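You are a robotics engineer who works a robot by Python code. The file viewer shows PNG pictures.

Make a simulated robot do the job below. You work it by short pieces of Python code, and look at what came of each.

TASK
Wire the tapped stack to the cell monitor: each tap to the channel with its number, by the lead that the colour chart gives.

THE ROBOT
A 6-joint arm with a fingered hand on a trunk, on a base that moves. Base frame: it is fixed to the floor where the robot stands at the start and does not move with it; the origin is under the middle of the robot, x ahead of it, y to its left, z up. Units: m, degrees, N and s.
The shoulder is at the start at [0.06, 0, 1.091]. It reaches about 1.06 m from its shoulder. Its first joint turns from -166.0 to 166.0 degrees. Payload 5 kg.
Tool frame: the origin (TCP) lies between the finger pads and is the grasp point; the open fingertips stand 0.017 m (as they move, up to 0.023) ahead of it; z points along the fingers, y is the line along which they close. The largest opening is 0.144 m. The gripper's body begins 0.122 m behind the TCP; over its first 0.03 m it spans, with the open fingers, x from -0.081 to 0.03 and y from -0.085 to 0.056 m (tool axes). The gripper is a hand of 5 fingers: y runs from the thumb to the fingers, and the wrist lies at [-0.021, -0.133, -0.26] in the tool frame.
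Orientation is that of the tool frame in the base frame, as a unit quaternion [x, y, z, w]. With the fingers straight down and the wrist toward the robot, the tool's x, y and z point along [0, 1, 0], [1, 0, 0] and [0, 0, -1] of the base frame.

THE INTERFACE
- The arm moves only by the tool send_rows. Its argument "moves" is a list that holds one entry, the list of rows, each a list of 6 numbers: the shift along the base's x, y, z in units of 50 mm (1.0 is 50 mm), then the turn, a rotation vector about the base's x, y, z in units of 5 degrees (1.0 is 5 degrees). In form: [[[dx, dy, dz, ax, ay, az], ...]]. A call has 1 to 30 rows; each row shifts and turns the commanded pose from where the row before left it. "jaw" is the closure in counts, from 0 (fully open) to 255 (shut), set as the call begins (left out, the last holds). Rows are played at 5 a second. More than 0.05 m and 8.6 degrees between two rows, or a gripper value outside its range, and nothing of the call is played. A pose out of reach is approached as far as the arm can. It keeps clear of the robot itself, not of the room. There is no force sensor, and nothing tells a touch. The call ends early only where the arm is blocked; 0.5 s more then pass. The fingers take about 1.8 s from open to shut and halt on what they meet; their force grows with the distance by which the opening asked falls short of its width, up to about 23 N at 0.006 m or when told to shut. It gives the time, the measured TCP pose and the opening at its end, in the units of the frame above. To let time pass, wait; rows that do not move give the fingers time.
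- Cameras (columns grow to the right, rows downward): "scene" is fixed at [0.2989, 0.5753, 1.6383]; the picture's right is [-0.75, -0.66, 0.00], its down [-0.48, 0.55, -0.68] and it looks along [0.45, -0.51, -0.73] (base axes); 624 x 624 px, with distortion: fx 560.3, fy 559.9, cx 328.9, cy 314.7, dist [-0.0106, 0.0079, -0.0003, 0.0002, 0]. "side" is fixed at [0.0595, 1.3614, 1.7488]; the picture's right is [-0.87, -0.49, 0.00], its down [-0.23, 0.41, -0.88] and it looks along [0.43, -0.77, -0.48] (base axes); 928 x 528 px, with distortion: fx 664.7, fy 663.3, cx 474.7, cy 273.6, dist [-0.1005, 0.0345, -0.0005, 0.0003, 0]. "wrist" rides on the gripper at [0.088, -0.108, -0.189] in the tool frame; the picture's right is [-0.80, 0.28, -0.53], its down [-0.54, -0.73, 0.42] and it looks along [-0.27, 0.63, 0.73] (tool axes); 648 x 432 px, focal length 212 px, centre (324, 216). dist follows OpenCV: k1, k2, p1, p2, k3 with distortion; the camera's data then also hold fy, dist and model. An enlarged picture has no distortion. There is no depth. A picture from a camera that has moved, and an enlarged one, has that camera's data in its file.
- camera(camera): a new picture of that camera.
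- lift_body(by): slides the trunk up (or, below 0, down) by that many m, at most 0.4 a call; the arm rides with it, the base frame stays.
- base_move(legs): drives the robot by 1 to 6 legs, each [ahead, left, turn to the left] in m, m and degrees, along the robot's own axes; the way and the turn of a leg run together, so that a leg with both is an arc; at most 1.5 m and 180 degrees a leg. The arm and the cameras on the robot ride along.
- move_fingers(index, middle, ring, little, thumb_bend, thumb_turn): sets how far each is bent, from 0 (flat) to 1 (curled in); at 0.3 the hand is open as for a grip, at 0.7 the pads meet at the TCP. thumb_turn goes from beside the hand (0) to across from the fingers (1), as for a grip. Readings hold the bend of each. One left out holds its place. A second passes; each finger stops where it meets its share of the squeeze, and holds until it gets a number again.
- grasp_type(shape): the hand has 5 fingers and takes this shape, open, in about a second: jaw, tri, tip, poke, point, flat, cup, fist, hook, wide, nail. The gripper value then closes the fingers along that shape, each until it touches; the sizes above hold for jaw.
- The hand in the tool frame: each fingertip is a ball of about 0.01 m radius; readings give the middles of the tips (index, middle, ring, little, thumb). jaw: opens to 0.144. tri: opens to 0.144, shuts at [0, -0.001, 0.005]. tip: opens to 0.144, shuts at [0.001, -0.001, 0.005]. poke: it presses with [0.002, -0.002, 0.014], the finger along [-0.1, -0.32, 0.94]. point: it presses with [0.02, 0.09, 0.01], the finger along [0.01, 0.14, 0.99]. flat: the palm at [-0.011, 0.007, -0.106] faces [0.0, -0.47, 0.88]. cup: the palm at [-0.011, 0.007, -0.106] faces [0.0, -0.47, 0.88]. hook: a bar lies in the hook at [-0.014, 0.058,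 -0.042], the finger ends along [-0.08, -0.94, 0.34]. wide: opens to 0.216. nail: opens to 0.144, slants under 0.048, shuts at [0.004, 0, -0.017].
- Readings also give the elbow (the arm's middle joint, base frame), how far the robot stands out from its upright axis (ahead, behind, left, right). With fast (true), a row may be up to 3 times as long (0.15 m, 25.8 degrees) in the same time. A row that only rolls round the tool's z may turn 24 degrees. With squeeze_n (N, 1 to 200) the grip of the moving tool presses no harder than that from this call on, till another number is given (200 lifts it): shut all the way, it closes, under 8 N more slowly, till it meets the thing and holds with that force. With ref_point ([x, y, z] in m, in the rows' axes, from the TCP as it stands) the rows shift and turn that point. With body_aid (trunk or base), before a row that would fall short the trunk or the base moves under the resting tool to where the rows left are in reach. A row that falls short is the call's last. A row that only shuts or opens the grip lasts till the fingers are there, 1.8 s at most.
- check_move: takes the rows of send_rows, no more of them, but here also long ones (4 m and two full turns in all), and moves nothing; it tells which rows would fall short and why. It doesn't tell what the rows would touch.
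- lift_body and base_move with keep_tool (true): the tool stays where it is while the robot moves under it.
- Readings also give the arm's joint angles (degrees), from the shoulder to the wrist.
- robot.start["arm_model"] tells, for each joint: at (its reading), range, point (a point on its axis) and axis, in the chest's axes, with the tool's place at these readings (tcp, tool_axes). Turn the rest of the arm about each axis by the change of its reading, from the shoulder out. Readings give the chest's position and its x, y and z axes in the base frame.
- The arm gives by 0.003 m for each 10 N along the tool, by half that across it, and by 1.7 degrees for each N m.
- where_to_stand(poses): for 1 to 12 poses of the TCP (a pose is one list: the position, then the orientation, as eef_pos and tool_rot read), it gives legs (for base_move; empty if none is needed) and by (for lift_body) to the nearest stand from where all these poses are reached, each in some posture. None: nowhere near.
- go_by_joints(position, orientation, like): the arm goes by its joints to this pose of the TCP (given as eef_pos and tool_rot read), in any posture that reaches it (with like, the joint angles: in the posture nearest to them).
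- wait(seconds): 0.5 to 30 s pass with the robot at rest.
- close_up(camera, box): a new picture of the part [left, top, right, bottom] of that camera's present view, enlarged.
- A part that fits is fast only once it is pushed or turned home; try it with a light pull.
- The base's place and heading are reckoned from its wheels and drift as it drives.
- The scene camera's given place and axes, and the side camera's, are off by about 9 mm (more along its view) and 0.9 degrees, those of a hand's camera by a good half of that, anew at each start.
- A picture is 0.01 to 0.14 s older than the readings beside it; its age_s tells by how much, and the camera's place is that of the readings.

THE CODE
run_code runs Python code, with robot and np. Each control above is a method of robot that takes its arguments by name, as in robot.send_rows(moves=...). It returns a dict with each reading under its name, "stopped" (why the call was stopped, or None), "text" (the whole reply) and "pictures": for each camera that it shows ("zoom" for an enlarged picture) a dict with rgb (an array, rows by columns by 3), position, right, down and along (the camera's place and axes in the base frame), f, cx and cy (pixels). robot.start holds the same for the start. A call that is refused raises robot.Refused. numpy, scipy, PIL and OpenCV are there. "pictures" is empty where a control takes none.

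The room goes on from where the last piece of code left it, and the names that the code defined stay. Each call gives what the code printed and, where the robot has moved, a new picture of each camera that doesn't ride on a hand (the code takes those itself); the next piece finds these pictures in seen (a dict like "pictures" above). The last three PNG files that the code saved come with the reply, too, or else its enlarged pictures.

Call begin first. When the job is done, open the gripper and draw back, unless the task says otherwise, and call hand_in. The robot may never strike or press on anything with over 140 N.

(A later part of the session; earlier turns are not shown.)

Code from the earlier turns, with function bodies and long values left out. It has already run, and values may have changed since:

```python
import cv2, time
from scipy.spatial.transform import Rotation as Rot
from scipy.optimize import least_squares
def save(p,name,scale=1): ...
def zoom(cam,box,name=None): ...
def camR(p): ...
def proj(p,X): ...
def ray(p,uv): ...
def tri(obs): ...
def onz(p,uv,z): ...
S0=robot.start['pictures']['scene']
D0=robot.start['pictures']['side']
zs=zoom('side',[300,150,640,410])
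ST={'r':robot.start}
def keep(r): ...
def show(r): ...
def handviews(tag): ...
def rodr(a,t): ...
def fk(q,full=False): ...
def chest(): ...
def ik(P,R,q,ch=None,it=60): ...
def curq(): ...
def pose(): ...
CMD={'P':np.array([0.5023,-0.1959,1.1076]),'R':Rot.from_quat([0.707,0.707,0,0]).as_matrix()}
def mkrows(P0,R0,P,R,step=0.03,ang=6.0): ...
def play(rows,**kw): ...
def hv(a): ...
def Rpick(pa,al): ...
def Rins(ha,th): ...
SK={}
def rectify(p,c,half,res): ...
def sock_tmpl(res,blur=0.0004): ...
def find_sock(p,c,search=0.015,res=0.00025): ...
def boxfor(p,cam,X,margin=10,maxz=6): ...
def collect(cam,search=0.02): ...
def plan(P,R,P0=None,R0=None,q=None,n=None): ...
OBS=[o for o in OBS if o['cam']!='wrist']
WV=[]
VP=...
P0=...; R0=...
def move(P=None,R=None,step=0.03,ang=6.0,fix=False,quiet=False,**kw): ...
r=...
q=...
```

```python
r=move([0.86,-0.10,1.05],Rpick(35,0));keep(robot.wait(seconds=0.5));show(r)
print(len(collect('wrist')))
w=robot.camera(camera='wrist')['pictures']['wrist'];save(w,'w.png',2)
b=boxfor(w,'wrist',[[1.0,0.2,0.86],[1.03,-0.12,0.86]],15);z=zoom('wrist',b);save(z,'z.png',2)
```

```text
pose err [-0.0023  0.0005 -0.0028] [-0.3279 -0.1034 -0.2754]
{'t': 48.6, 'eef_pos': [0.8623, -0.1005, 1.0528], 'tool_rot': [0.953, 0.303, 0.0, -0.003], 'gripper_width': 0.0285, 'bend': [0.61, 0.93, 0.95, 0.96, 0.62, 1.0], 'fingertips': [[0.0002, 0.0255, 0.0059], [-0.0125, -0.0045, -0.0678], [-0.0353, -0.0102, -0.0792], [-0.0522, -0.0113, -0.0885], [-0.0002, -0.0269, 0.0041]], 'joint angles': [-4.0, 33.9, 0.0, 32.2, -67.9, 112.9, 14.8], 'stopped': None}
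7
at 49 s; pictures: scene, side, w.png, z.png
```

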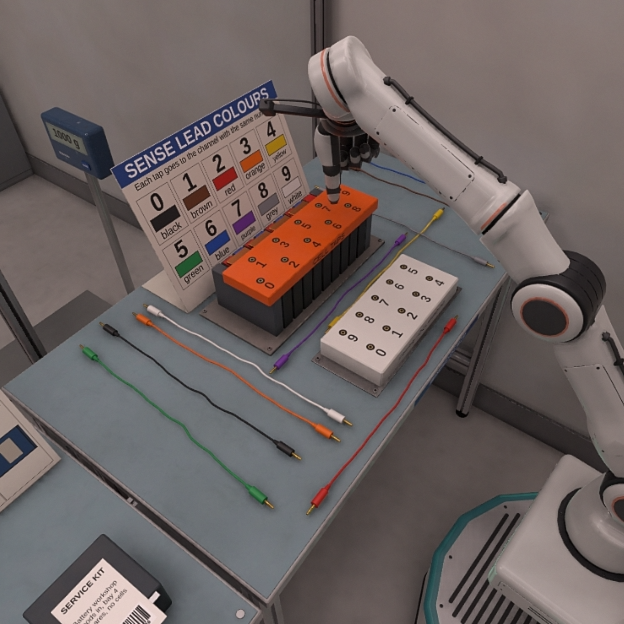

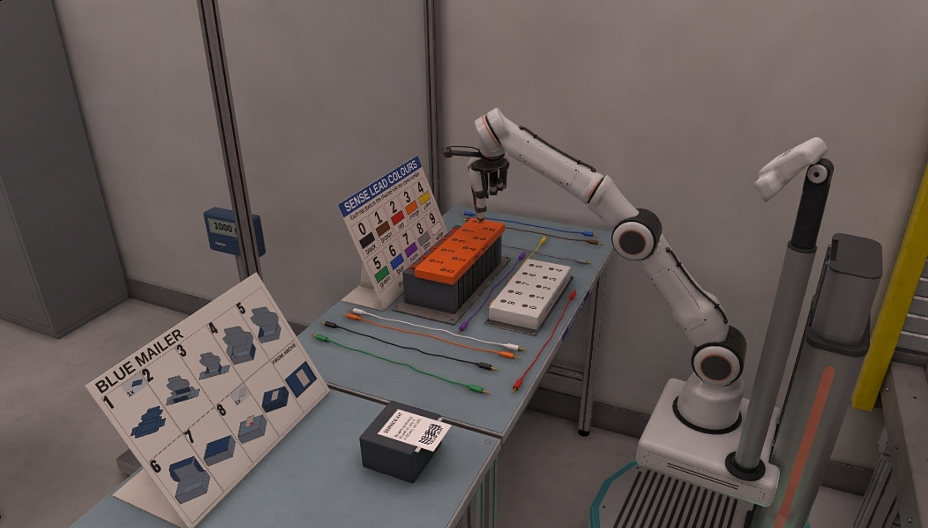

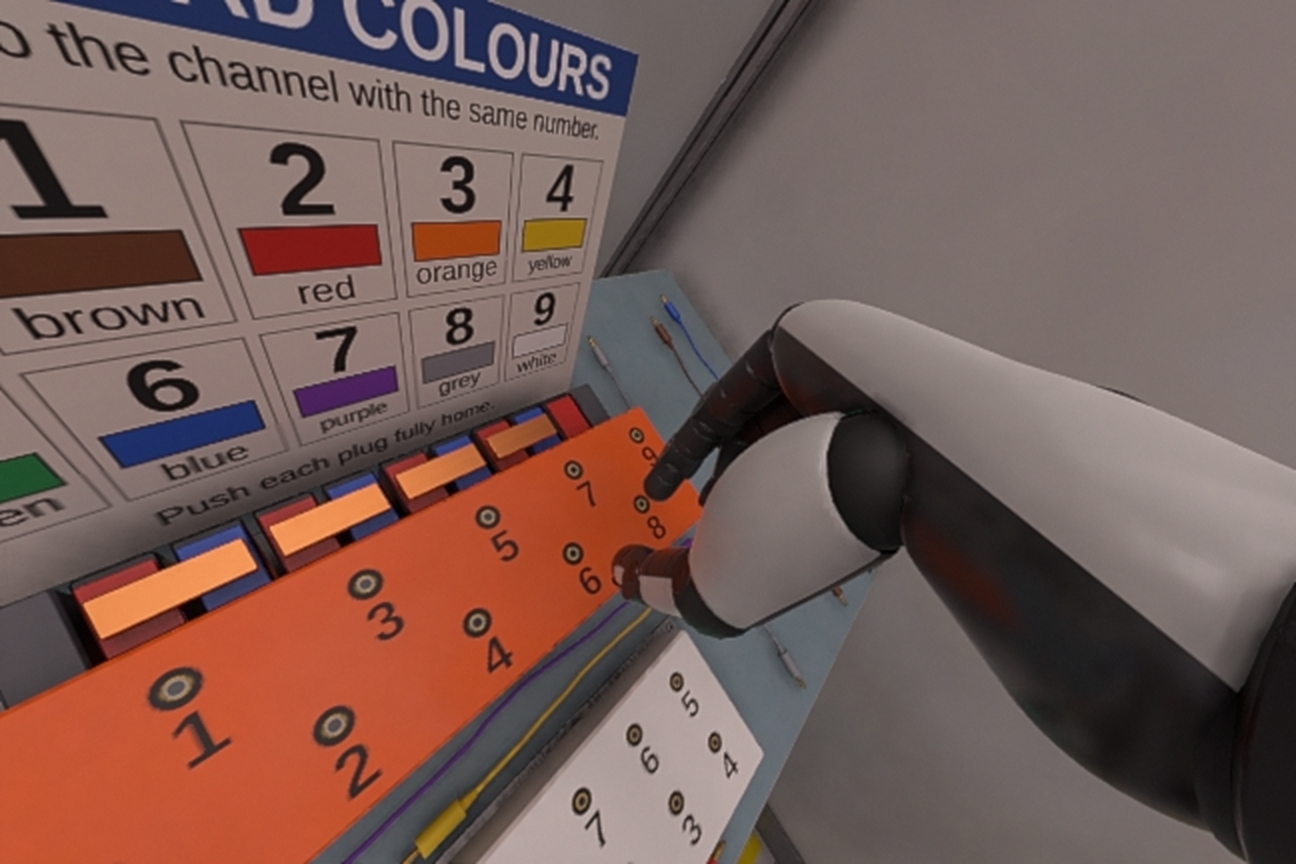

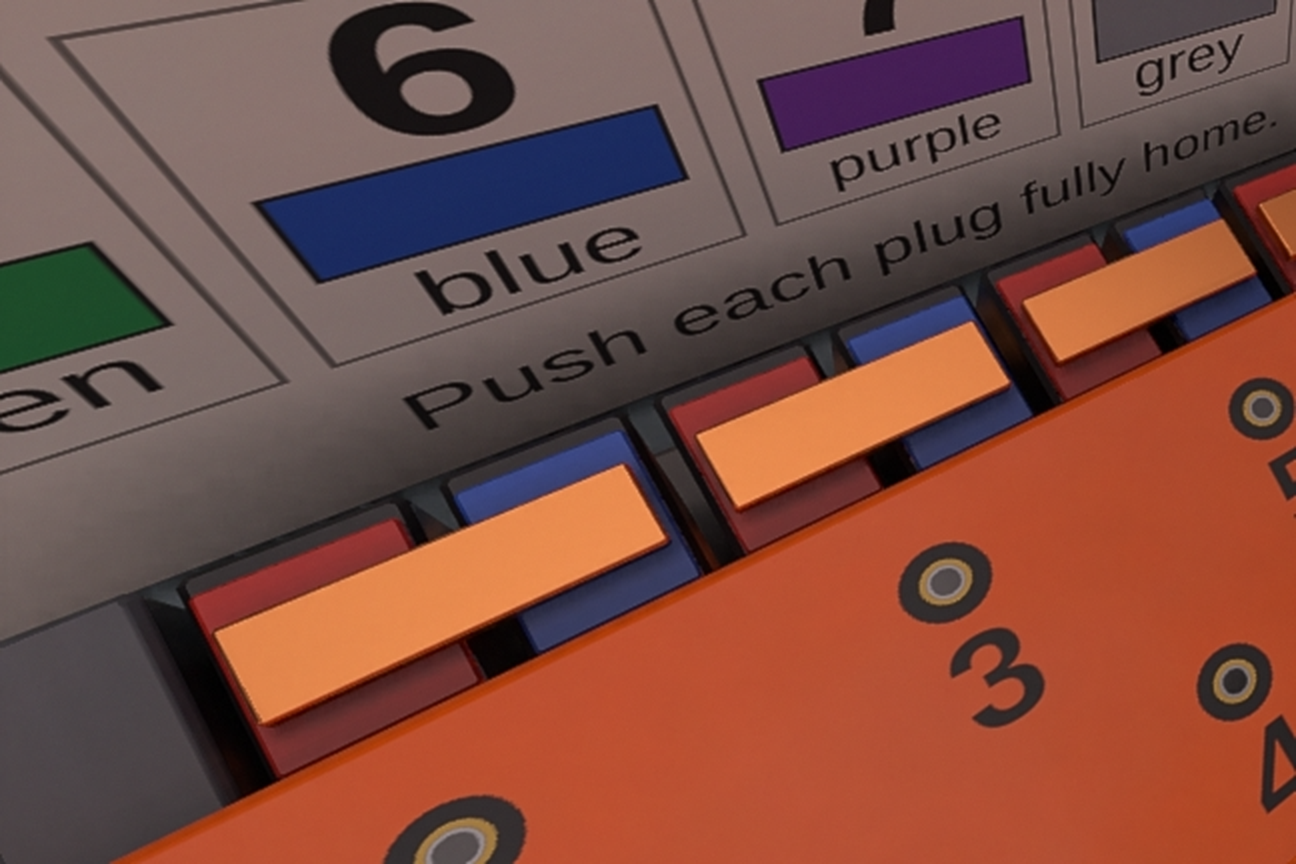

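```python
for o in OBS: o['stand']=0
r=move([0.75,-0.1,1.08],Rpick(90,0),quiet=True)
r=keep(robot.lift_body(by=0.05,keep_tool=True))
r=keep(robot.base_move(legs=[[-0.08,0,0]],keep_tool=True));print(r['text'])
CMD['P'],CMD['R']=pose()
def sockmask():
    pass
n0=len(OBS)
for P,R in [([0.76,-0.2,1.06],Rpick(90,0)),([0.72,-0.15,1.02],Rpick(55,30)),([0.72,-0.1,0.99],Rpick(110,20)),([0.78,-0.10,1.04],Rins(-60,20)),([0.82,-0.05,1.05],Rins(-35,40)),([0.76,0.02,1.0],Rins(-20,40)),([0.70,-0.05,0.97],Rins(-45,30))]:
    r=move(P,R,quiet=True);keep(robot.wait(seconds=0.5));print(np.array(ST['r']['eef_pos'])-P,r['joint angles'],r['chest position'],len(collect('wrist',0.015)))
for o in OBS[n0:]: o['stand']=1
save(robot.camera(camera='wrist')['pictures']['wrist'],'w.png')
```

```text
t: 55.1
eef_pos: [0.7518, -0.098, 1.0832]
tool_rot: [0.704, 0.711, -0.001, -0.003]
gripper_width: 0.0285
shape: tip
bend: [0.61, 0.93, 0.95, 0.96, 0.62, 1.0]
fingertips: [[0.0002, 0.0255, 0.0059], [-0.0125, -0.0045, -0.0678], [-0.0353, -0.0102, -0.0792], [-0.0522, -0.0113, -0.0885], [-0.0002, -0.0269, 0.0041]]
joint angles: [8.6, 15.5, 0.0, 62.3, -16.2, 77.9, -31.3]
elbow: [0.2291, -0.0658, 1.2202]
trunk travel left (down, up): [-0.298, 0.292]
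robot x, y, heading: [0.0407, -0.0513, 0.5]
stands out: [0.774, 0.319, 0.319, 0.319]
chest position: [0.0393, -0.0473, 0.8879]
chest axes: [[1.0, 0.0082, -0.0008], [-0.0082, 1.0, -0.0002], [0.0008, 0.0002, 1.0]]
[ 0.      0.     -0.0025] [18.6, 19.6, 0.0, 60.4, -9.6, 76.4, -41.5] [0.0412, -0.0491, 0.8882] 19
[-0.0015  0.0007 -0.0002] [19.7, -0.4, 0.0, 96.9, 7.9, 47.0, 3.4] [0.0409, -0.049, 0.8883] 17
[-0.0014  0.0002 -0.0013] [21.1, 19.5, 0.0, 73.5, 14.5, 85.0, -66.5] [0.0413, -0.0491, 0.8882] 14
[-0.0005  0.0014 -0.0011] [6.8, 14.4, 0.0, 71.4, -7.4, 63.1, -63.0] [0.0413, -0.0488, 0.8882] 15
[-0.0002 -0.0012  0.001 ] [3.3, 11.7, 0.0, 78.7, 8.8, 47.3, -94.2] [0.0412, -0.0487, 0.8882] 7
[-0.0006  0.0006 -0.0011] [1.0, 3.4, 0.0, 95.8, 26.9, 45.5, -117.8] [0.041, -0.0486, 0.8883] 6
[-0.0002  0.0006 -0.0012] [2.9, -3.7, 0.0, 104.7, 7.4, 40.5, -78.9] [0.0409, -0.0487, 0.8883] 8
at 72 s; pictures: scene, side, w.png
```

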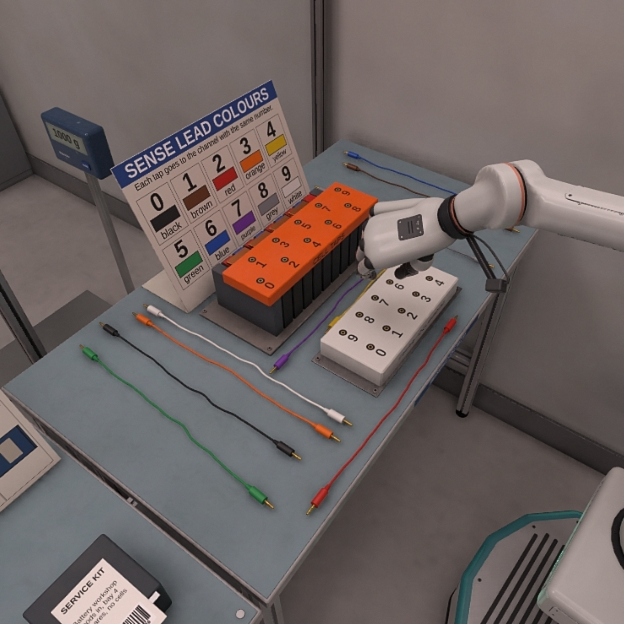

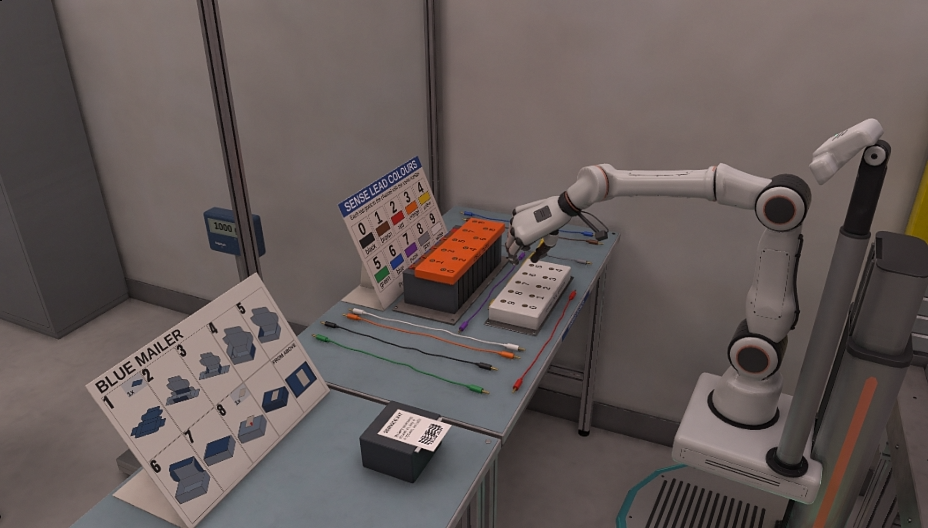

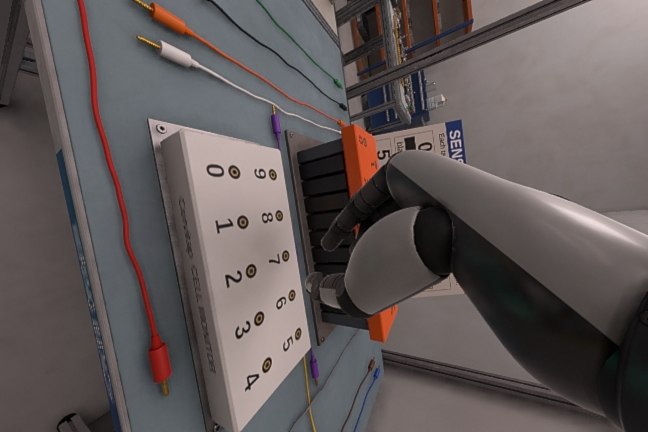

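```python
KS=['T%d'%i for i in range(10)]+['M%d'%i for i in range(10)]
views=[]
for o in OBS:
    if o['cam']=='wrist':
        key=tuple(o['pose'][0])
        if key not in views: views.append(key)
        o['v']=views.index(key)
nv=len(views)
def rv(w): return Rot.from_rotvec(w).as_matrix()
def unpack(x):
    S={k:np.r_[x[2*i:2*i+2],x[40+(k[0]=='M')]] for i,k in enumerate(KS)}
    return S,{'scene':x[42:48],'side':x[48:54],'wrist':x[54:60]},x[60:63],x[66:].reshape(nv,6),dict(zip(('scene','side','wrist'),x[63:66]))
def res(x,fs=1e-4):
    S,C,st,V,F=unpack(x);out=[];cache={}
    for o in OBS:
        key=(o['cam'],o.get('v'))
        if key not in cache:
            c=C[o['cam']];R=rv(c[3:])@o['R'];pos=o['pos']+o['R'].T@c[:3]
            if o['cam']=='wrist':
                v=V[o['v']];Q=rv(v[3:]);P=o['pose'][0];pos=P+Q@(pos-P)+v[:3];R=R@Q.T
                if o['stand']==0:
                    Q=rv([0,0,st[2]]);pos=Q@pos+[st[0],st[1],0];R=R@Q.T
            cache[key]=(pos,R)
        pos,R=cache[key];d=R@(S[o['k']]-pos);e=(d[:2]/d[2]*(1+F[o['cam']])-o['xy'])*d[2]
        out.append(e/0.0001)
    pr=[C['scene']/np.r_[[0.009]*3,[0.016]*3],C['side']/np.r_[[0.009]*3,[0.016]*3],C['wrist']/np.r_[[0.005]*3,[0.01]*3],st/0.01,(V/np.r_[[0.0005]*3,[0.0015]*3]).ravel(),x[63:66]/fs]
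    return np.concatenate(out+pr)
x0=np.r_[np.concatenate([SK[k][:2] for k in KS]),0.964,0.879,np.zeros(24+6*nv)]
for fs in (1e-2,1e-5):
    sol=least_squares(res,x0,x_scale=0.001,loss='soft_l1',args=(fs,),max_nfev=40)
    S,C,st,V,F=unpack(sol.x);e=res(sol.x,fs)[:2*len(OBS)].reshape(-1,2)*0.1
    print('cost',sol.cost,{c:np.sqrt((e[[o['cam']==c for o in OBS]]**2).mean()).round(3) for c in C},F)
    print(C,st,sol.x[40:42])
print(np.c_[V[:,:3]*1000,np.degrees(V[:,3:])].round(2))
for k in KS: print(k,S[k])
```

```text
cost 27.624188411123967 {'scene': np.float64(0.013), 'side': np.float64(0.021), 'wrist': np.float64(0.024)} {'scene': np.float64(-0.0031348139359833956), 'side': np.float64(-0.002604477394211868), 'wrist': np.float64(0.00036691462195799127)}
{'scene': array([-0.0019,  0.0013, -0.0042, -0.0073, -0.0119, -0.0038]), 'side': array([-0.0011, -0.0043,  0.0025, -0.0046, -0.0026, -0.0054]), 'wrist': array([-0.0013,  0.0026,  0.0003, -0.0044,  0.0079, -0.0043])} [ 0.0003 -0.0009  0.0006] [0.9774 0.8954]
cost 377.66797809714467 {'scene': np.float64(0.37), 'side': np.float64(0.194), 'wrist': np.float64(0.117)} {'scene': np.float64(-2.5977832158543853e-07), 'side': np.float64(-1.9074244645852178e-07), 'wrist': np.float64(-2.3317592718451587e-05)}
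{'scene': array([ 0.    , -0.0006, -0.0015, -0.0018, -0.001 , -0.0001]), 'side': array([-0.002 , -0.0007, -0.0006, -0.0021,  0.003 , -0.001 ]), 'wrist': array([-0.0064,  0.0001,  0.0116, -0.0023,  0.0037,  0.0009])} [0.0027 0.0012 0.0018] [0.9669 0.8852]
[[ 1.59 -0.97  0.99  0.03  0.01 -0.08]
 [-0.58 -0.45 -0.98  0.   -0.    0.02]
 [-1.6   0.23 -1.21 -0.02  0.    0.07]
 [ 0.09 -0.48 -0.5   0.    0.02 -0.02]
 [-1.42 -2.09 -2.42 -0.01  0.01 -0.  ]
 [ 0.68 -0.71 -0.44  0.02 -0.02 -0.01]
 [ 3.55  5.98 -0.44  0.03 -0.02  0.02]
 [ 2.68  2.1   1.35  0.   -0.03  0.1 ]
 [ 1.54  3.06 -0.36  0.01 -0.03  0.08]
 [ 4.62 -3.33 -1.04 -0.01  0.01 -0.06]
 [ 3.44  1.93 -0.1   0.   -0.01  0.02]
 [ 1.1  -0.19 -1.42 -0.   -0.02  0.01]
 [ 1.5  -2.07 -2.12 -0.01 -0.01  0.02]
 [ 2.34 -0.49 -0.68  0.01 -0.01 -0.01]]
T0 [0.8578 0.1199 0.9669]
T1 [0.9092 0.0909 0.9669]
T2 [0.8648 0.0524 0.9669]
T3 [0.9163 0.0233 0.9669]
T4 [ 0.8718 -0.0153  0.9669]
T5 [ 0.9233 -0.0445  0.9669]
T6 [ 0.8789 -0.0833  0.9669]
T7 [ 0.9303 -0.1124  0.9669]
T8 [ 0.886  -0.1512  0.9669]
T9 [ 0.9375 -0.1804  0.9669]
M0 [0.6601 0.0547 0.8852]
M1 [0.6654 0.0011 0.8852]
M2 [ 0.6707 -0.0527  0.8852]
M3 [ 0.676  -0.1067  0.8852]
M4 [ 0.6814 -0.1607  0.8852]
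M5 [ 0.7393 -0.155   0.8852]
M6 [ 0.7339 -0.101   0.8852]
M7 [ 0.7285 -0.047   0.8852]
M8 [0.7232 0.0068 0.8852]
M9 [0.7178 0.0605 0.8852]
at 72 s; pictures: none, as the robot has not moved
```

```python
sol=least_squares(res,x0,x_scale=0.001,args=(1e-2,),method='lm')
xs=sol.x.copy();xs[63:66]=0
for fs in (1e-2,1e-4):
    s_=least_squares(res,xs,x_scale=0.001,args=(fs,),method='lm')
    S,C,st,V,F=unpack(s_.x);e=res(s_.x,fs)[:2*len(OBS)].reshape(-1,2)*0.1
    print('cost',s_.cost,{c:np.sqrt((e[[o['cam']==c for o in OBS]]**2).mean()).round(3) for c in C},F)
    print(C,st,s_.x[40:42])
print(np.c_[V[:,:3]*1000,np.degrees(V[:,3:])].round(2))
for k in KS: print(k,S[k])
SK=dict(S);CAL=C
def corr(p,cam):
    p=dict(p);R0=camR(p);c=CAL[cam];R=rv(c[3:])@R0
    p['position']=np.array(p['position'])+R0.T@c[:3];p['right'],p['down'],p['along']=R;p['cam']=cam;return p
def pic(cam): return corr(robot.camera(camera=cam)['pictures'][cam],cam)
def czoom(cam,box): return corr(zoom(cam,box),cam)
SC=corr(S0,'scene');SD=corr(D0,'side')
def look(cam,X,margin=10,maxz=6):
    p={'scene':SC,'side':SD}.get(cam) or pic(cam)
    b=boxfor(p,cam,X,margin,maxz)
    return czoom(cam,b) if b is not None else p
print(tri([(corr(zs,'side'),(550,488)),(SC,(308,514))]))
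```

```text
cost 32.753471104461454 {'scene': np.float64(0.013), 'side': np.float64(0.022), 'wrist': np.float64(0.025)} {'scene': np.float64(-0.0032297663899265644), 'side': np.float64(-0.0026007625466578778), 'wrist': np.float64(0.0002368690932537616)}
{'scene': array([-0.002 ,  0.0013, -0.004 , -0.0073, -0.0121, -0.0039]), 'side': array([-0.0013, -0.0043,  0.0027, -0.0046, -0.0027, -0.0055]), 'wrist': array([-0.0013,  0.0026,  0.0004, -0.0043,  0.0079, -0.0043])} [ 0.0002 -0.0008  0.0006] [0.9775 0.8955]
cost 33.29473129446794 {'scene': np.float64(0.015), 'side': np.float64(0.025), 'wrist': np.float64(0.025)} {'scene': np.float64(-1.6925208427130811e-06), 'side': np.float64(-1.554640214428401e-06), 'wrist': np.float64(5.5292737579563766e-06)}
{'scene': array([-0.0025,  0.0015, -0.007 , -0.0075, -0.0124, -0.0041]), 'side': array([-0.002 , -0.0043, -0.0012, -0.0047, -0.0031, -0.0056]), 'wrist': array([-0.0013,  0.0026,  0.0005, -0.0042,  0.0079, -0.0046])} [ 0.0002 -0.0008  0.0005] [0.9775 0.8955]
[[ 0.65 -0.51 -0.1   0.04 -0.02 -0.08]
 [-0.52  0.05 -0.79  0.05 -0.01 -0.02]
 [-0.3  -0.44  0.6  -0.05  0.03  0.02]
 [ 0.14  0.61 -0.42  0.05  0.05  0.02]
 [ 0.37  0.16 -0.34 -0.01 -0.04 -0.01]
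 [-0.01 -0.08  0.3  -0.08 -0.03  0.01]
 [-0.33  0.21 -0.03 -0.04  0.    0.04]
 [-0.59 -0.03  0.54 -0.03  0.01  0.07]
 [-0.05  0.47  0.67  0.06 -0.02  0.02]
 [-0.11  0.28  0.02  0.01  0.01 -0.05]
 [ 0.89  0.29  0.18  0.02  0.05  0.01]
 [-0.09 -0.47 -0.17 -0.01 -0.01 -0.02]
 [-0.35  0.13 -0.92  0.03 -0.01  0.02]
 [ 0.31 -0.68  0.42 -0.02 -0.01 -0.01]]
T0 [0.8478 0.1167 0.9775]
T1 [0.8988 0.0874 0.9775]
T2 [0.8543 0.049  0.9775]
T3 [0.9053 0.0197 0.9775]
T4 [ 0.8608 -0.0187  0.9775]
T5 [ 0.9118 -0.048   0.9775]
T6 [ 0.8673 -0.0864  0.9775]
T7 [ 0.9184 -0.1157  0.9775]
T8 [ 0.8738 -0.1541  0.9775]
T9 [ 0.9249 -0.1833  0.9775]
M0 [0.6501 0.0525 0.8955]
M1 [ 0.6552 -0.0012  0.8955]
M2 [ 0.6604 -0.055   0.8955]
M3 [ 0.6655 -0.1088  0.8955]
M4 [ 0.6707 -0.1626  0.8955]
M5 [ 0.7284 -0.157   0.8955]
M6 [ 0.7232 -0.1033  0.8955]
M7 [ 0.7181 -0.0495  0.8955]
M8 [0.7129 0.0043 0.8955]
M9 [0.7078 0.058  0.8955]
(array([0.543 , 0.3342, 0.8558]), [0.00024274896348391528, 0.00024274896348384638])
at 72 s; pictures: none, as the robot has not moved
```

```python
c=np.array([0.56,0.385,0.856])
c=onz(SC,(260,496),0.856);print(c)
g1=look('scene',c);g2=look('side',c)
save(np.hstack([cv2.resize(g1['rgb'][156:468,156:468],None,fx=3,fy=3,interpolation=cv2.INTER_CUBIC),cv2.resize(g2['rgb'][108:420,308:620],None,fx=3,fy=3,interpolation=cv2.INTER_CUBIC)]),'a.png')
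im,n=rectify(g1,c,0.05,0.0001);save(im,'b.png')
```

```text
[0.6148 0.3604 0.856 ]
at 72 s; pictures: a.png, b.png
```

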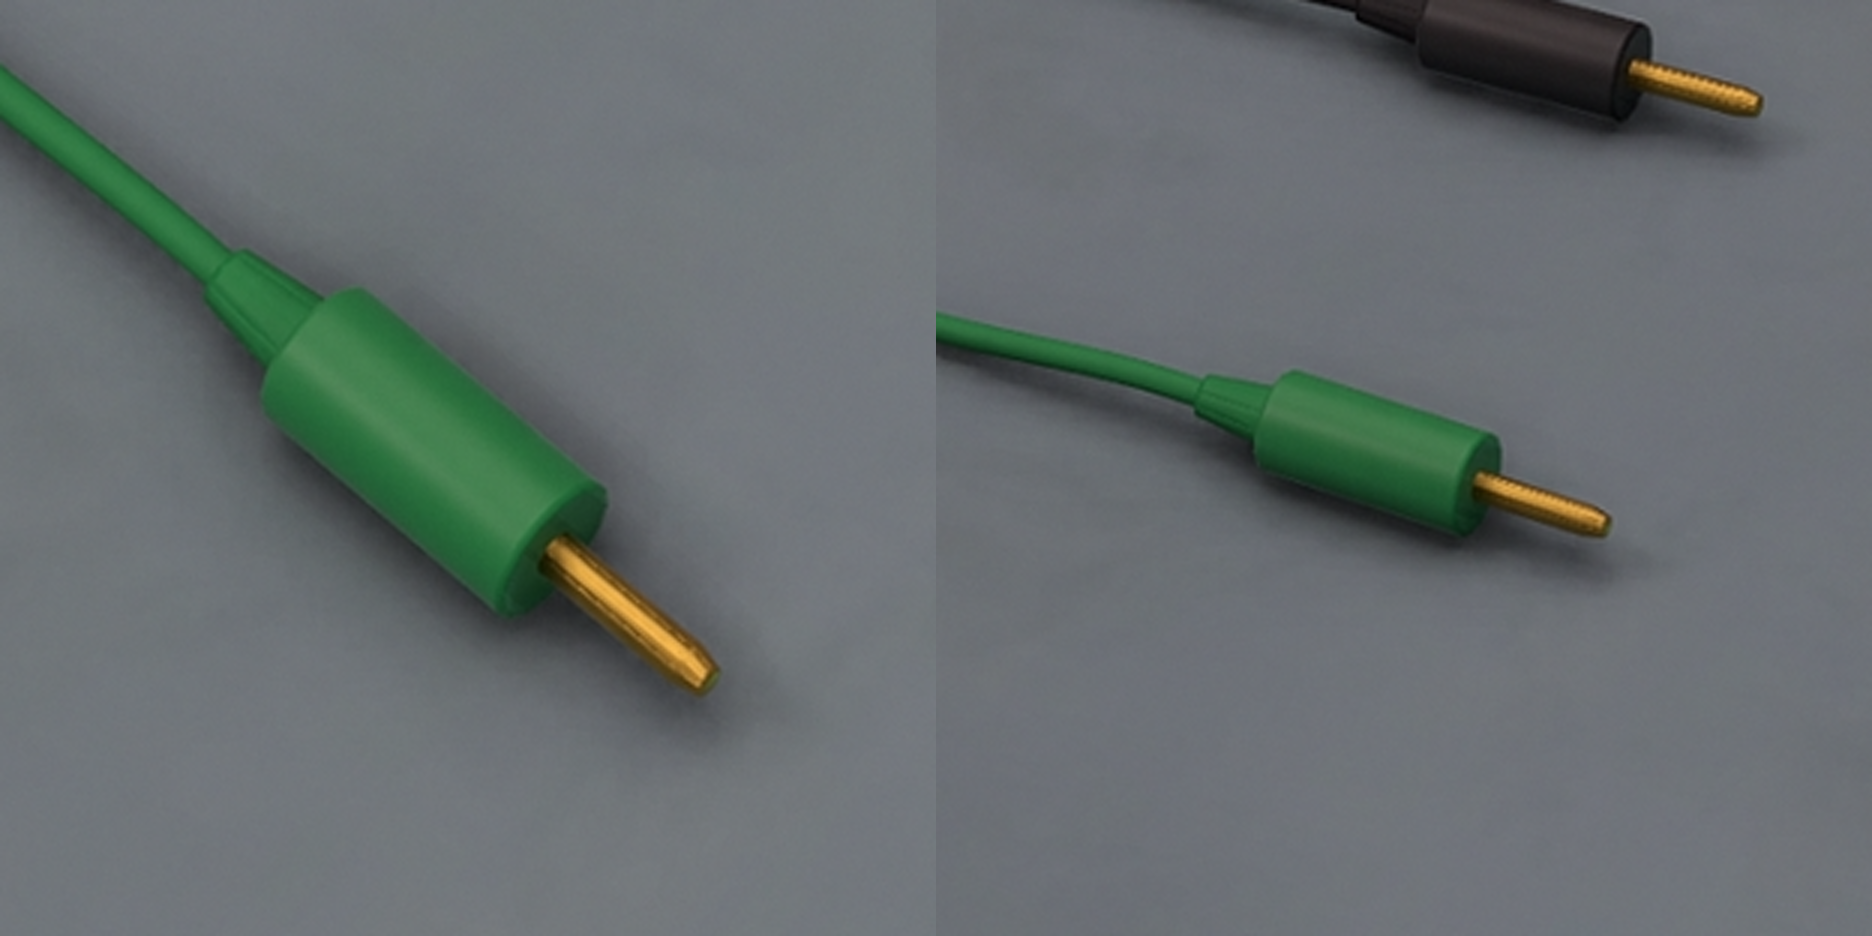

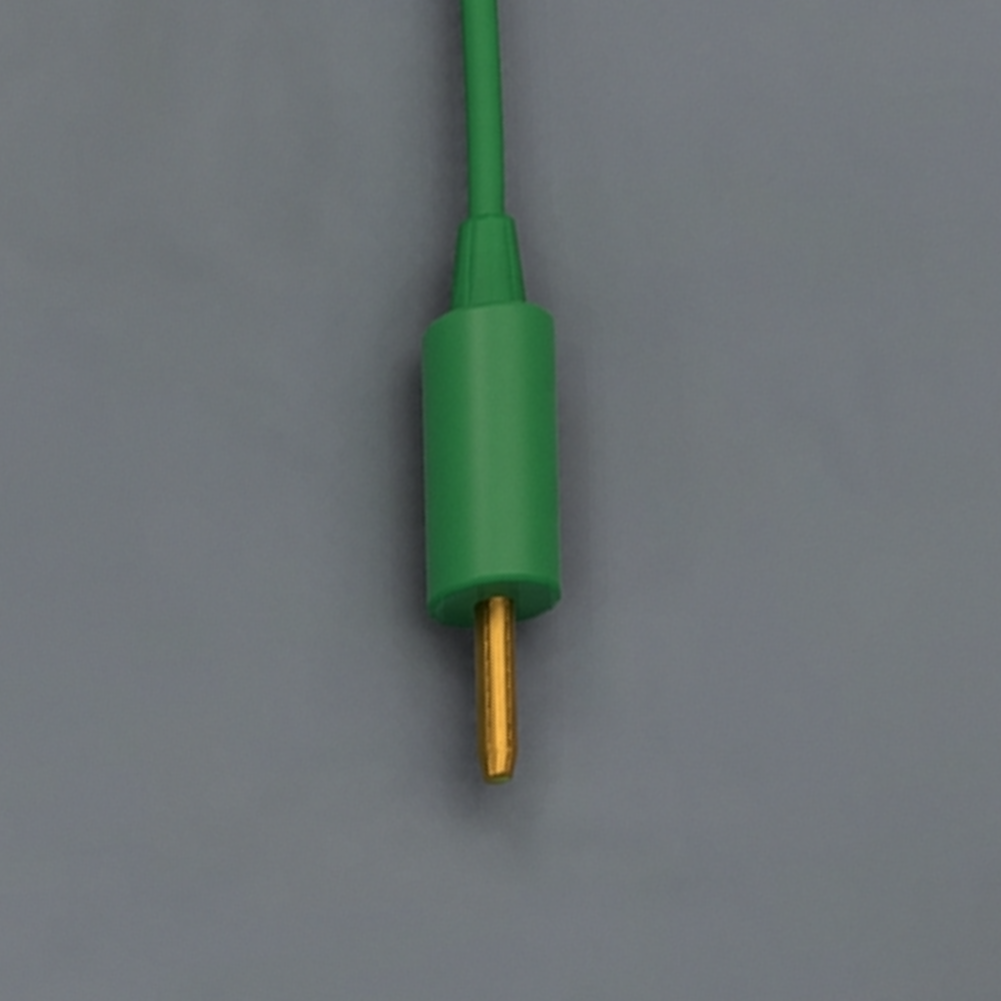

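```python
from scipy.ndimage import map_coordinates
PL=dict(Lp=0.018,rp=0.002,Lb=0.028,rb=0.006)
def unit(v): v=np.array(v,float);return v/np.linalg.norm(v,axis=-1,keepdims=True)
def plug_pts(p,F,a):
    # F,a: (N,3). returns 3D edge points and outward dirs (N,K,3), kinds (K)
    v=unit(F-p['position']);n=unit(np.cross(a,v));m=np.cross(n,a);t=unit(a-v*(a*v).sum(-1,keepdims=True))
    m=m*np.sign((m*t).sum(-1,keepdims=True))
    X=[];N=[];K=[]
    for sg in (1,-1):
        for s in np.linspace(0.003,0.0155,8): X.append(F+s*a+sg*PL['rp']*n);N.append(sg*n);K.append(0)
        for s in np.linspace(-0.0265,-0.0015,10): X.append(F+s*a+sg*PL['rb']*n);N.append(sg*n);K.append(1)
        for s,r_ in ((-0.033,0.0031),(-0.035,0.0029),(-0.037,0.0026)): X.append(F+s*a+sg*r_*n);N.append(sg*n);K.append(1)
        for ph in (0.75,1.0):
            X.append(F+PL['rb']*0.96*(np.cos(ph)*m+sg*np.sin(ph)*n));N.append(unit(t+0.5*sg*n));K.append(1)
            X.append(F-PL['Lb']*a+PL['rb']*0.96*(-np.cos(ph+.1)*m+sg*np.sin(ph+.1)*n));N.append(unit(-t+0.5*sg*n));K.append(1)
        for ph in (0.1,0.35,0.6): X.append(F+PL['Lp']*a+0.0013*(np.cos(ph)*m+sg*np.sin(ph)*n));N.append(t);K.append(0)
    return np.stack(X,1),np.stack(N,1),np.array(K)
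HUE=dict(red=0,orange=21,yellow=48,green=132,blue=222,purple=282,brown=17)
def maps(p,col):
    rgb=p['rgb'].astype(np.float32)/255;hsv=cv2.cvtColor(cv2.GaussianBlur(rgb,(0,0),0.6),cv2.COLOR_RGB2HSV);h,s,v=hsv[...,0],hsv[...,1],hsv[...,2]
    dh=lambda h0:(h-h0+180)%360-180
    sg=lambda x:1/(1+np.exp(-np.clip(x,-30,30)))
    gold=np.exp(-(dh(37)/11)**4)*sg((s-0.45)/0.07)*sg((v-0.15)/0.03)
    if col in HUE: body=np.exp(-(dh(HUE[col])/(25 if col in('green','blue','purple') else 13))**4)*sg((s-0.35)/0.06)*sg((v-0.13)/0.03)
    elif col=='black': body=sg((0.3-v)/0.04)
    elif col=='white': body=sg((v-0.5)/0.06)*sg((0.3-s)/0.05)
    else: body=sg((v-0.25)/0.03)*sg((0.6-v)/0.04)*sg((0.25-s)/0.05)
    lab=cv2.cvtColor(cv2.GaussianBlur(rgb,(0,0),0.6),cv2.COLOR_RGB2Lab)
    return np.dstack([gold,body,lab]).astype(np.float32)
def samp(M,p,X):
    u=proj(p,X.reshape(-1,3)).astype(np.float32).reshape(X.shape[0],-1,2)
    return np.dstack([cv2.remap(np.ascontiguousarray(M[...,:2]),u[...,0],u[...,1],cv2.INTER_LINEAR,borderMode=cv2.BORDER_REPLICATE),cv2.remap(np.ascontiguousarray(M[...,2:]),u[...,0],u[...,1],cv2.INTER_LINEAR,borderMode=cv2.BORDER_REPLICATE)])
def plug_score(ps,Ms,F,a,d,parts=False):
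    tot=0;pp=[]
    for p,M in zip(ps,Ms):
        X,N,K=plug_pts(p,F,a);dd=max(d,0.9*np.linalg.norm(F[0]-p['position'])/p['f'])
        di=np.where(K==0,min(dd,0.0018),dd)[None,:,None]
        I=samp(M,p,X-di*N);O=samp(M,p,X+dd*N);e=np.linalg.norm(I[...,2:]-O[...,2:],axis=-1);e=e/(e+15)
        g=(I[...,0]-O[...,0])*0.5+e*(0.2+0.8*I[...,0]);b=(I[...,1]-O[...,1])*0.4+e*(0.2+0.8*I[...,1])
        s0=g[:,K==0].mean(1);s1=b[:,K==1].mean(1);tot=tot+s0+s1;pp.append((round(float(s0[0]),2),round(float(s1[0]),2)))
    return pp if parts else tot
def fit_plug(ps,col,F0,a0,sp=0.003,sa=8,flat=None,seed=0,wp=0.02):
    rng=np.random.default_rng(seed);Ms=[maps(p,col) for p in ps];F0=np.array(F0,float);a0=unit(a0)
    e1=unit(np.cross(a0,[0,0,1.0] if abs(a0[2])<0.9 else [1.0,0,0]));e2=np.cross(a0,e1)
    s0=np.r_[np.ones(3)*sp,np.radians([sa,sa])]
    if flat is not None: F0[2]=flat;s0[2]=0.0003;s0[4]=0.01
    def dec(x): return F0+x[:,:3],unit(a0+x[:,3:4]*e1+x[:,4:5]*e2)
    mu=np.zeros(5);Cv=np.diag(s0**2)
    for it,d in enumerate([0.002]*3+[0.0013]*3+[0.0008]*3+[0.0005]*3+[0.0003]*6):
        n=2500 if it<2 else 400
        x=rng.multivariate_normal(mu,Cv,n);sc=plug_score(ps,Ms,*dec(x),d)-wp*((x/s0)**2).sum(1)
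        el=x[np.argsort(-sc)[:30]];mu=el.mean(0);Cv=1.3*np.cov(el.T)+np.diag((np.minimum(s0*0.5,np.r_[[d*0.2]*3,d*10,d*10]))**2)
    F,a=dec(mu[None]);return F[0],a[0],plug_score(ps,Ms,F,a,0.0004,True)
def overlay(ps,F,a,half=0.04,size=420,marks=(),cen=None):
    out=[]
    for p in ps:
        cc=F-0.008*a if cen is None else cen
        c=proj(p,cc)[0];hp=half*p['f']/max(0.02,np.dot(cc-p['position'],p['along']));k=size/(2*hp)
        A=np.array([[k,0,size/2-k*c[0]],[0,k,size/2-k*c[1]]]);im=cv2.warpAffine(p['rgb'],A,(size,size),flags=cv2.INTER_CUBIC)
        im=np.ascontiguousarray((255*(im/255.)**0.75).astype(np.uint8))
        if a is not None:
            X,N,K=plug_pts(p,F[None],a[None])
            for u in proj(p,X[0]): cv2.circle(im,tuple(int(round(t*16)) for t in A@np.r_[u,1]),18,(0,255,255),-1,cv2.LINE_AA,4)
        for m in marks:
            cv2.drawMarker(im,tuple(int(round(t)) for t in A@np.r_[proj(p,m)[0],1]),(255,0,255),cv2.MARKER_CROSS,9,1)
        out.append(im)
    return np.hstack(out)
t0=time.time()
F,a,sc=fit_plug([g1,g2],'green',[0.605,0.3608,0.856],[-1,0,0]);print(F,a,sc,time.time()-t0)
save(overlay([g1,g2],F,a,size=700),'a.png')
```

```text
[0.6053 0.3612 0.8566] [-0.9998 -0.0195  0.0043] [(0.98, 0.7), (0.87, 0.6)] 2.8550870418548584
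at 72 s; pictures: a.png
```

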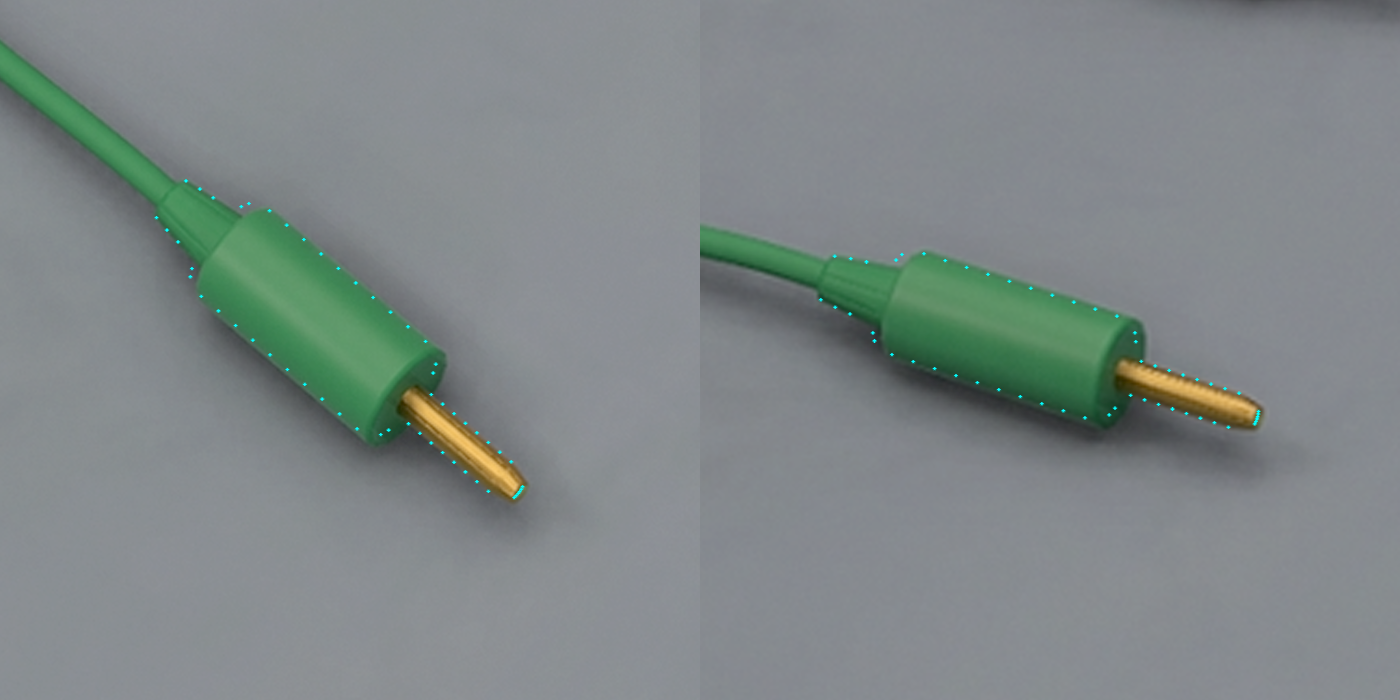

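```python
Ms=[maps(p,'green') for p in (g1,g2)]
from scipy.optimize import minimize
def f(x):
    PL.update(Lp=x[5]/1000,rp=x[6]/1000,Lb=x[7]/1000,rb=x[8]/1000)
    return -plug_score([g1,g2],Ms,(F+x[:3]/1000)[None],unit(a+[0,x[3]/50,x[4]/50])[None],0.0003)[0]
o=minimize(f,[-0.5,0,0,0,0,17.5,1.9,28,6.2],method='Powell',bounds=[(-2,2)]*5+[(16,20),(1.5,2.5),(26,30),(5.5,7)]);print(o.x,o.fun);f(o.x)
ZT=0.850;ZP=0.8563
ends={'green':[((272,508),(250,487)),((80,345),(97,358))],'black':[((301,459),(277,443)),((101,324),(117,334))],'orange':[((340,440),(317,427)),((135,314),(151,324))],'white':[((352,424),(328,412)),((144,305),(160,315))],
'red':[((308,514),(326,487)),((457,315),(446,332))],'purple':[((274,372),(288,353)),((406,232),(397,245))],'yellow':[((326,333),(339,316)),((443,207),(436,217))],'grey':[((494,267),(474,258))],'brown':[((519,231),(500,224)),((343,164),(358,169))],'blue':[((515,215),(496,208)),((344,152),(360,158))]}
PG={};ims=[]
for col,es in ends.items():
    for i,(t,b) in enumerate(es):
        T=onz(SC,t,ZP);B=onz(SC,b,ZP);a=unit(T-B);print(col,i,'tip',T,'dir',np.degrees(np.arctan2(a[1],a[0])).round());PG[col,i]=(T-0.018*a,a)
im,n=rectify(SC,[0.82,0,ZT],0.62,0.001);save(im[300:1000],'top.png')
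print('wall',onz(SC,(500,391),0.1),onz(SD,(640,400),0.1),tri([(SC,(548,213)),(SD,(622,234))]))
```

```text
[-1.0442 -0.0501 -0.0195 -0.1935 -0.2054 16.8731  1.735  27.5622  6.2658] -3.565846
green 0 tip [0.5883 0.362  0.8563] dir 178.0
green 1 tip [1.0736 0.3712 0.8563] dir 3.0
black 0 tip [0.61   0.276  0.8563] dir -175.0
black 1 tip [1.0897 0.3158 0.8563] dir 6.0
orange 0 tip [0.5858 0.2105 0.8563] dir -172.0
orange 1 tip [1.0628 0.2576 0.8563] dir 5.0
white 0 tip [0.5901 0.1748 0.8563] dir -170.0
white 1 tip [1.0697 0.2313 0.8563] dir 5.0
red 0 tip [0.5426 0.3344 0.8563] dir 99.0
red 1 tip [ 0.5912 -0.1492  0.8563] dir -81.0
purple 0 tip [0.7612 0.182  0.8563] dir 103.0
purple 1 tip [ 0.8153 -0.2956  0.8563] dir -77.0
yellow 0 tip [0.7522 0.0525 0.8563] dir 101.0
yellow 1 tip [ 0.8043 -0.4316  0.8563] dir -78.0
grey 0 tip [ 0.6065 -0.3209  0.8563] dir -177.0
brown 0 tip [ 0.6246 -0.4673  0.8563] dir -173.0
brown 1 tip [ 1.1032 -0.4204  0.8563] dir 9.0
blue 0 tip [ 0.6602 -0.516   0.8563] dir -174.0
blue 1 tip [ 1.1392 -0.4679  0.8563] dir 5.0
wall [ 0.5765 -0.6433  0.1   ] [ 0.4914 -0.7266  0.1   ] (array([ 0.6083, -0.6022,  0.8385]), [0.004287026982392413, 0.0042870269823922025])
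at 72 s; pictures: top.png
```

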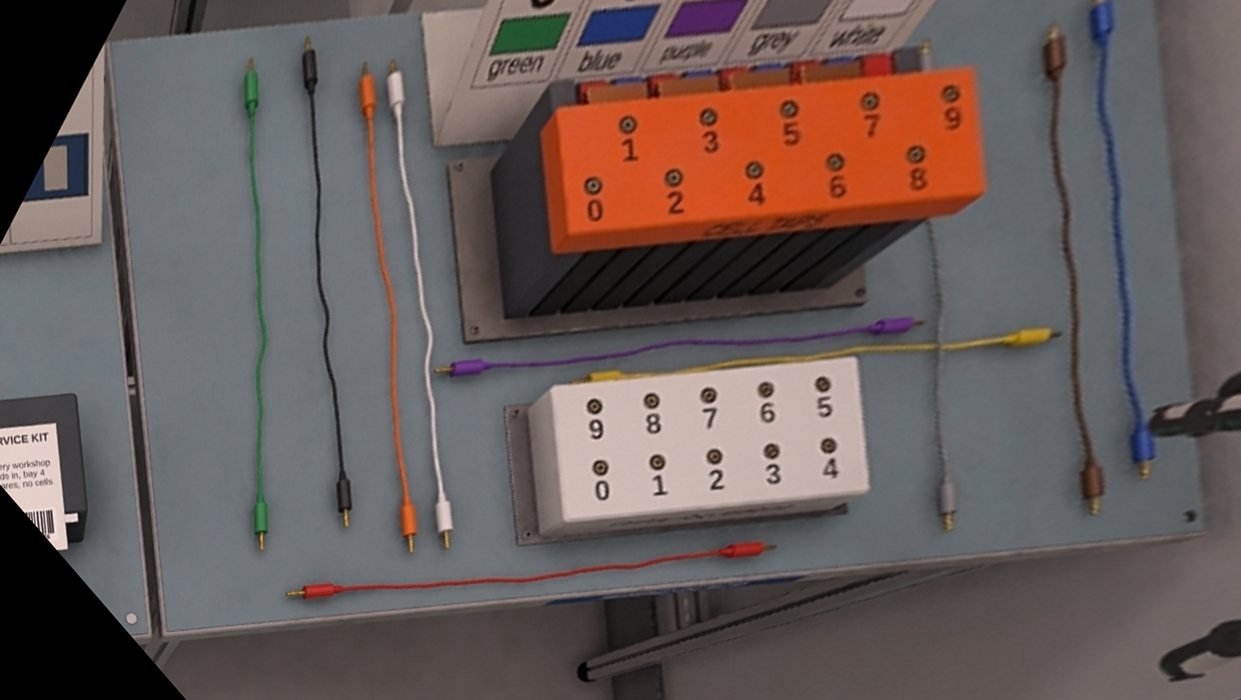

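```python
PL.update(Lp=0.0169,rp=0.0018,Lb=0.0276,rb=0.00625);LP=0.0175
def toolview(cam,name=None):
    P,R=pose();X=[P+R@np.array(v) for v in ([0,0,0.03],[-0.09,0.07,-0.05],[0.04,0.07,-0.05],[0,-0.07,-0.05],[-0.09,0.05,-0.18],[0.04,-0.08,-0.18])]
    p=look(cam,X,3);p['tool']=(P,R);return p
def drawtool(p,pts=None,size=None):
    im=np.ascontiguousarray((255*(p['rgb']/255.)**0.6).astype(np.uint8));P,R=p['tool']
    if pts is not None:
        for s in pts:
            X=P+R@s[:3];u=proj(p,X)[0];cv2.circle(im,(int(u[0]),int(u[1])),int(s[3]*p['f']/np.dot(X-p['position'],p['along'])),(0,255,0),1)
    return im
HV=[]
def facing(P,d_tool,cam,hint):
    # orientation nearest to hint in which tool direction d_tool points at cam
    v=unit(cam['position']-np.array(P));u=hint@unit(d_tool);ax=np.cross(u,v);return rv(unit(ax)*np.arctan2(np.linalg.norm(ax),u@v))@hint
P=[0.62,0.18,1.15]
tg=[facing(P,[0,1,0],SC,Rins(0,60)),facing(P,[-1,0,0],SC,Rins(-20,70)),facing(P,[1,0,0],SD,Rpick(90,20))]
move([0.68,0.0,1.1],jaw=228,quiet=True)
P0,R0=pose();q=curq()
for R in tg:
    o=plan(P,R,P0,R0,q);P0,R0,q=o[-1][:3];print(q.round(),all(x[3] for x in o),max(x[4] for x in o).round(1))
```

```text
[   7.   -1.  114.   74.  107. -172.] False 11.5
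[ -30.  -21.  140.   18.  -48. -127.] False 145.9
[ -14.   -9.   63.  164.  -96. -145.] False 9.7
at 73 s; pictures: scene, side
```

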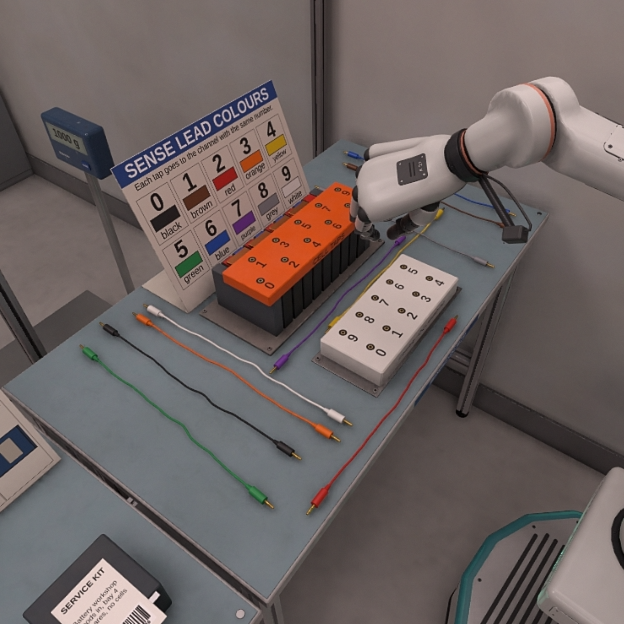

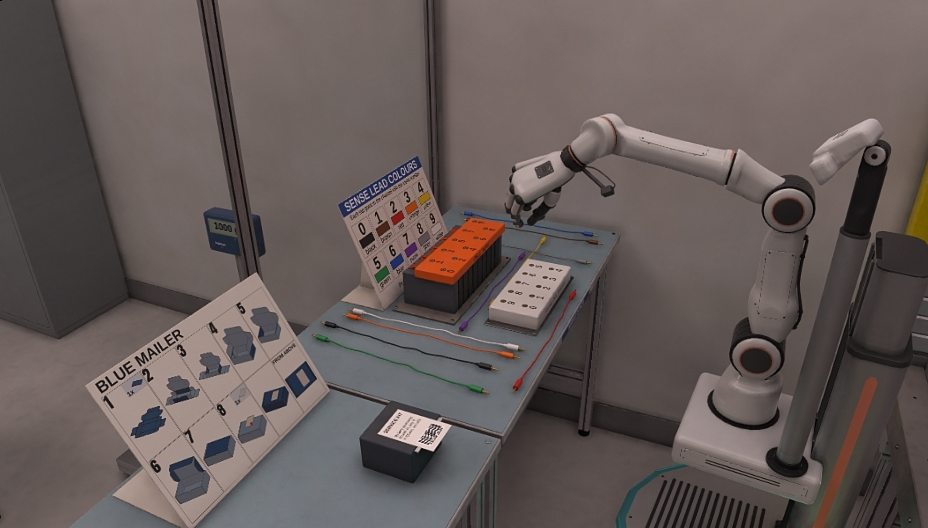

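```python
HS=np.array([[0.001,0.017,0.0055,.0105],[0,-0.018,0.004,.0105],[0.003,0.028,-0.015,.011],[0.005,0.04,-0.04,.012],[0.012,0.043,-0.11,.016],[0,-0.033,-0.024,.013],[0.003,-0.05,-0.06,.017],[0.008,-0.045,-0.10,.026],
[-0.014,0.04,-0.05,.012],[-0.013,0.012,-0.045,.012],[-0.039,0.037,-0.055,.012],[-0.037,0.008,-0.055,.012],[-0.064,0.032,-0.07,.012],[-0.058,0.005,-0.068,.012],[-0.065,0.03,-0.12,.017],[-0.055,-0.01,-0.14,.027],[0.008,0.0,-0.135,.024],[-0.02,-0.06,-0.175,.04],[0.088,-0.108,-0.189,.025],[-0.021,-0.133,-0.26,.055]])
def trymove(P,R,**kw):
    o=plan(P,R)
    if not all(x[3] for x in o) or max(x[4] for x in o)>30: print('PLAN BAD',[(x[2].round().tolist(),x[3]) for x in o]);raise RuntimeError('plan')
    return move(P,R,quiet=True,**kw)
for P,R in [([0.66,0.1,1.1],Rins(-30,55)),([0.62,0.2,1.1],Rpick(185,0)),([0.61,0.22,1.02],Rpick(190,35)),([0.66,0.25,1.05],Rpick(120,35)),([0.68,0.25,1.05],Rpick(80,10))]:
    r=trymove(P,R);print(r['joint angles']);HV.append([toolview('scene'),toolview('side')])
for i,(a,b) in enumerate([(0,1),(2,3),(4,4)]):
    save(np.vstack([np.hstack([drawtool(HV[k][0],HS),cv2.resize(drawtool(HV[k][1],HS),(1097,624))]) for k in sorted({a,b})]),'h%d.png'%i)
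```

```text
[-22.2, -16.9, 0.0, 108.9, -28.3, 31.1, -52.2]
[-11.3, 24.9, 0.0, 46.6, -6.3, 124.9, -117.6]
PLAN BAD [([-11.0, 32.0, 39.0, -12.0, 136.0, -120.0], True), ([-12.0, 40.0, 29.0, -20.0, 151.0, -126.0], True), ([-41.0, 30.0, 21.0, -164.0, 164.0, -172.0], False), ([-42.0, 32.0, 21.0, -164.0, 164.0, -172.0], False), ([-41.0, 41.0, 6.0, -164.0, 164.0, -172.0], False)]
Traceback (most recent call last):
  File "code21", line 9, in <module>
    r=trymove(P,R);print(r['joint angles']);HV.append([toolview('scene'),toolview('side')])
  File "code21", line 6, in trymove
    if not all(x[3] for x in o) or max(x[4] for x in o)>30: print('PLAN BAD',[(x[2].round().tolist(),x[3]) for x in o]);raise RuntimeError('plan')
                                                                                                                        ^^^^^^^^^^^^^^^^^^^^^^^^^^
RuntimeError: plan
at 78 s; pictures: scene, side, 190_zoom.png, 192_zoom.png, 193_zoom.png
```

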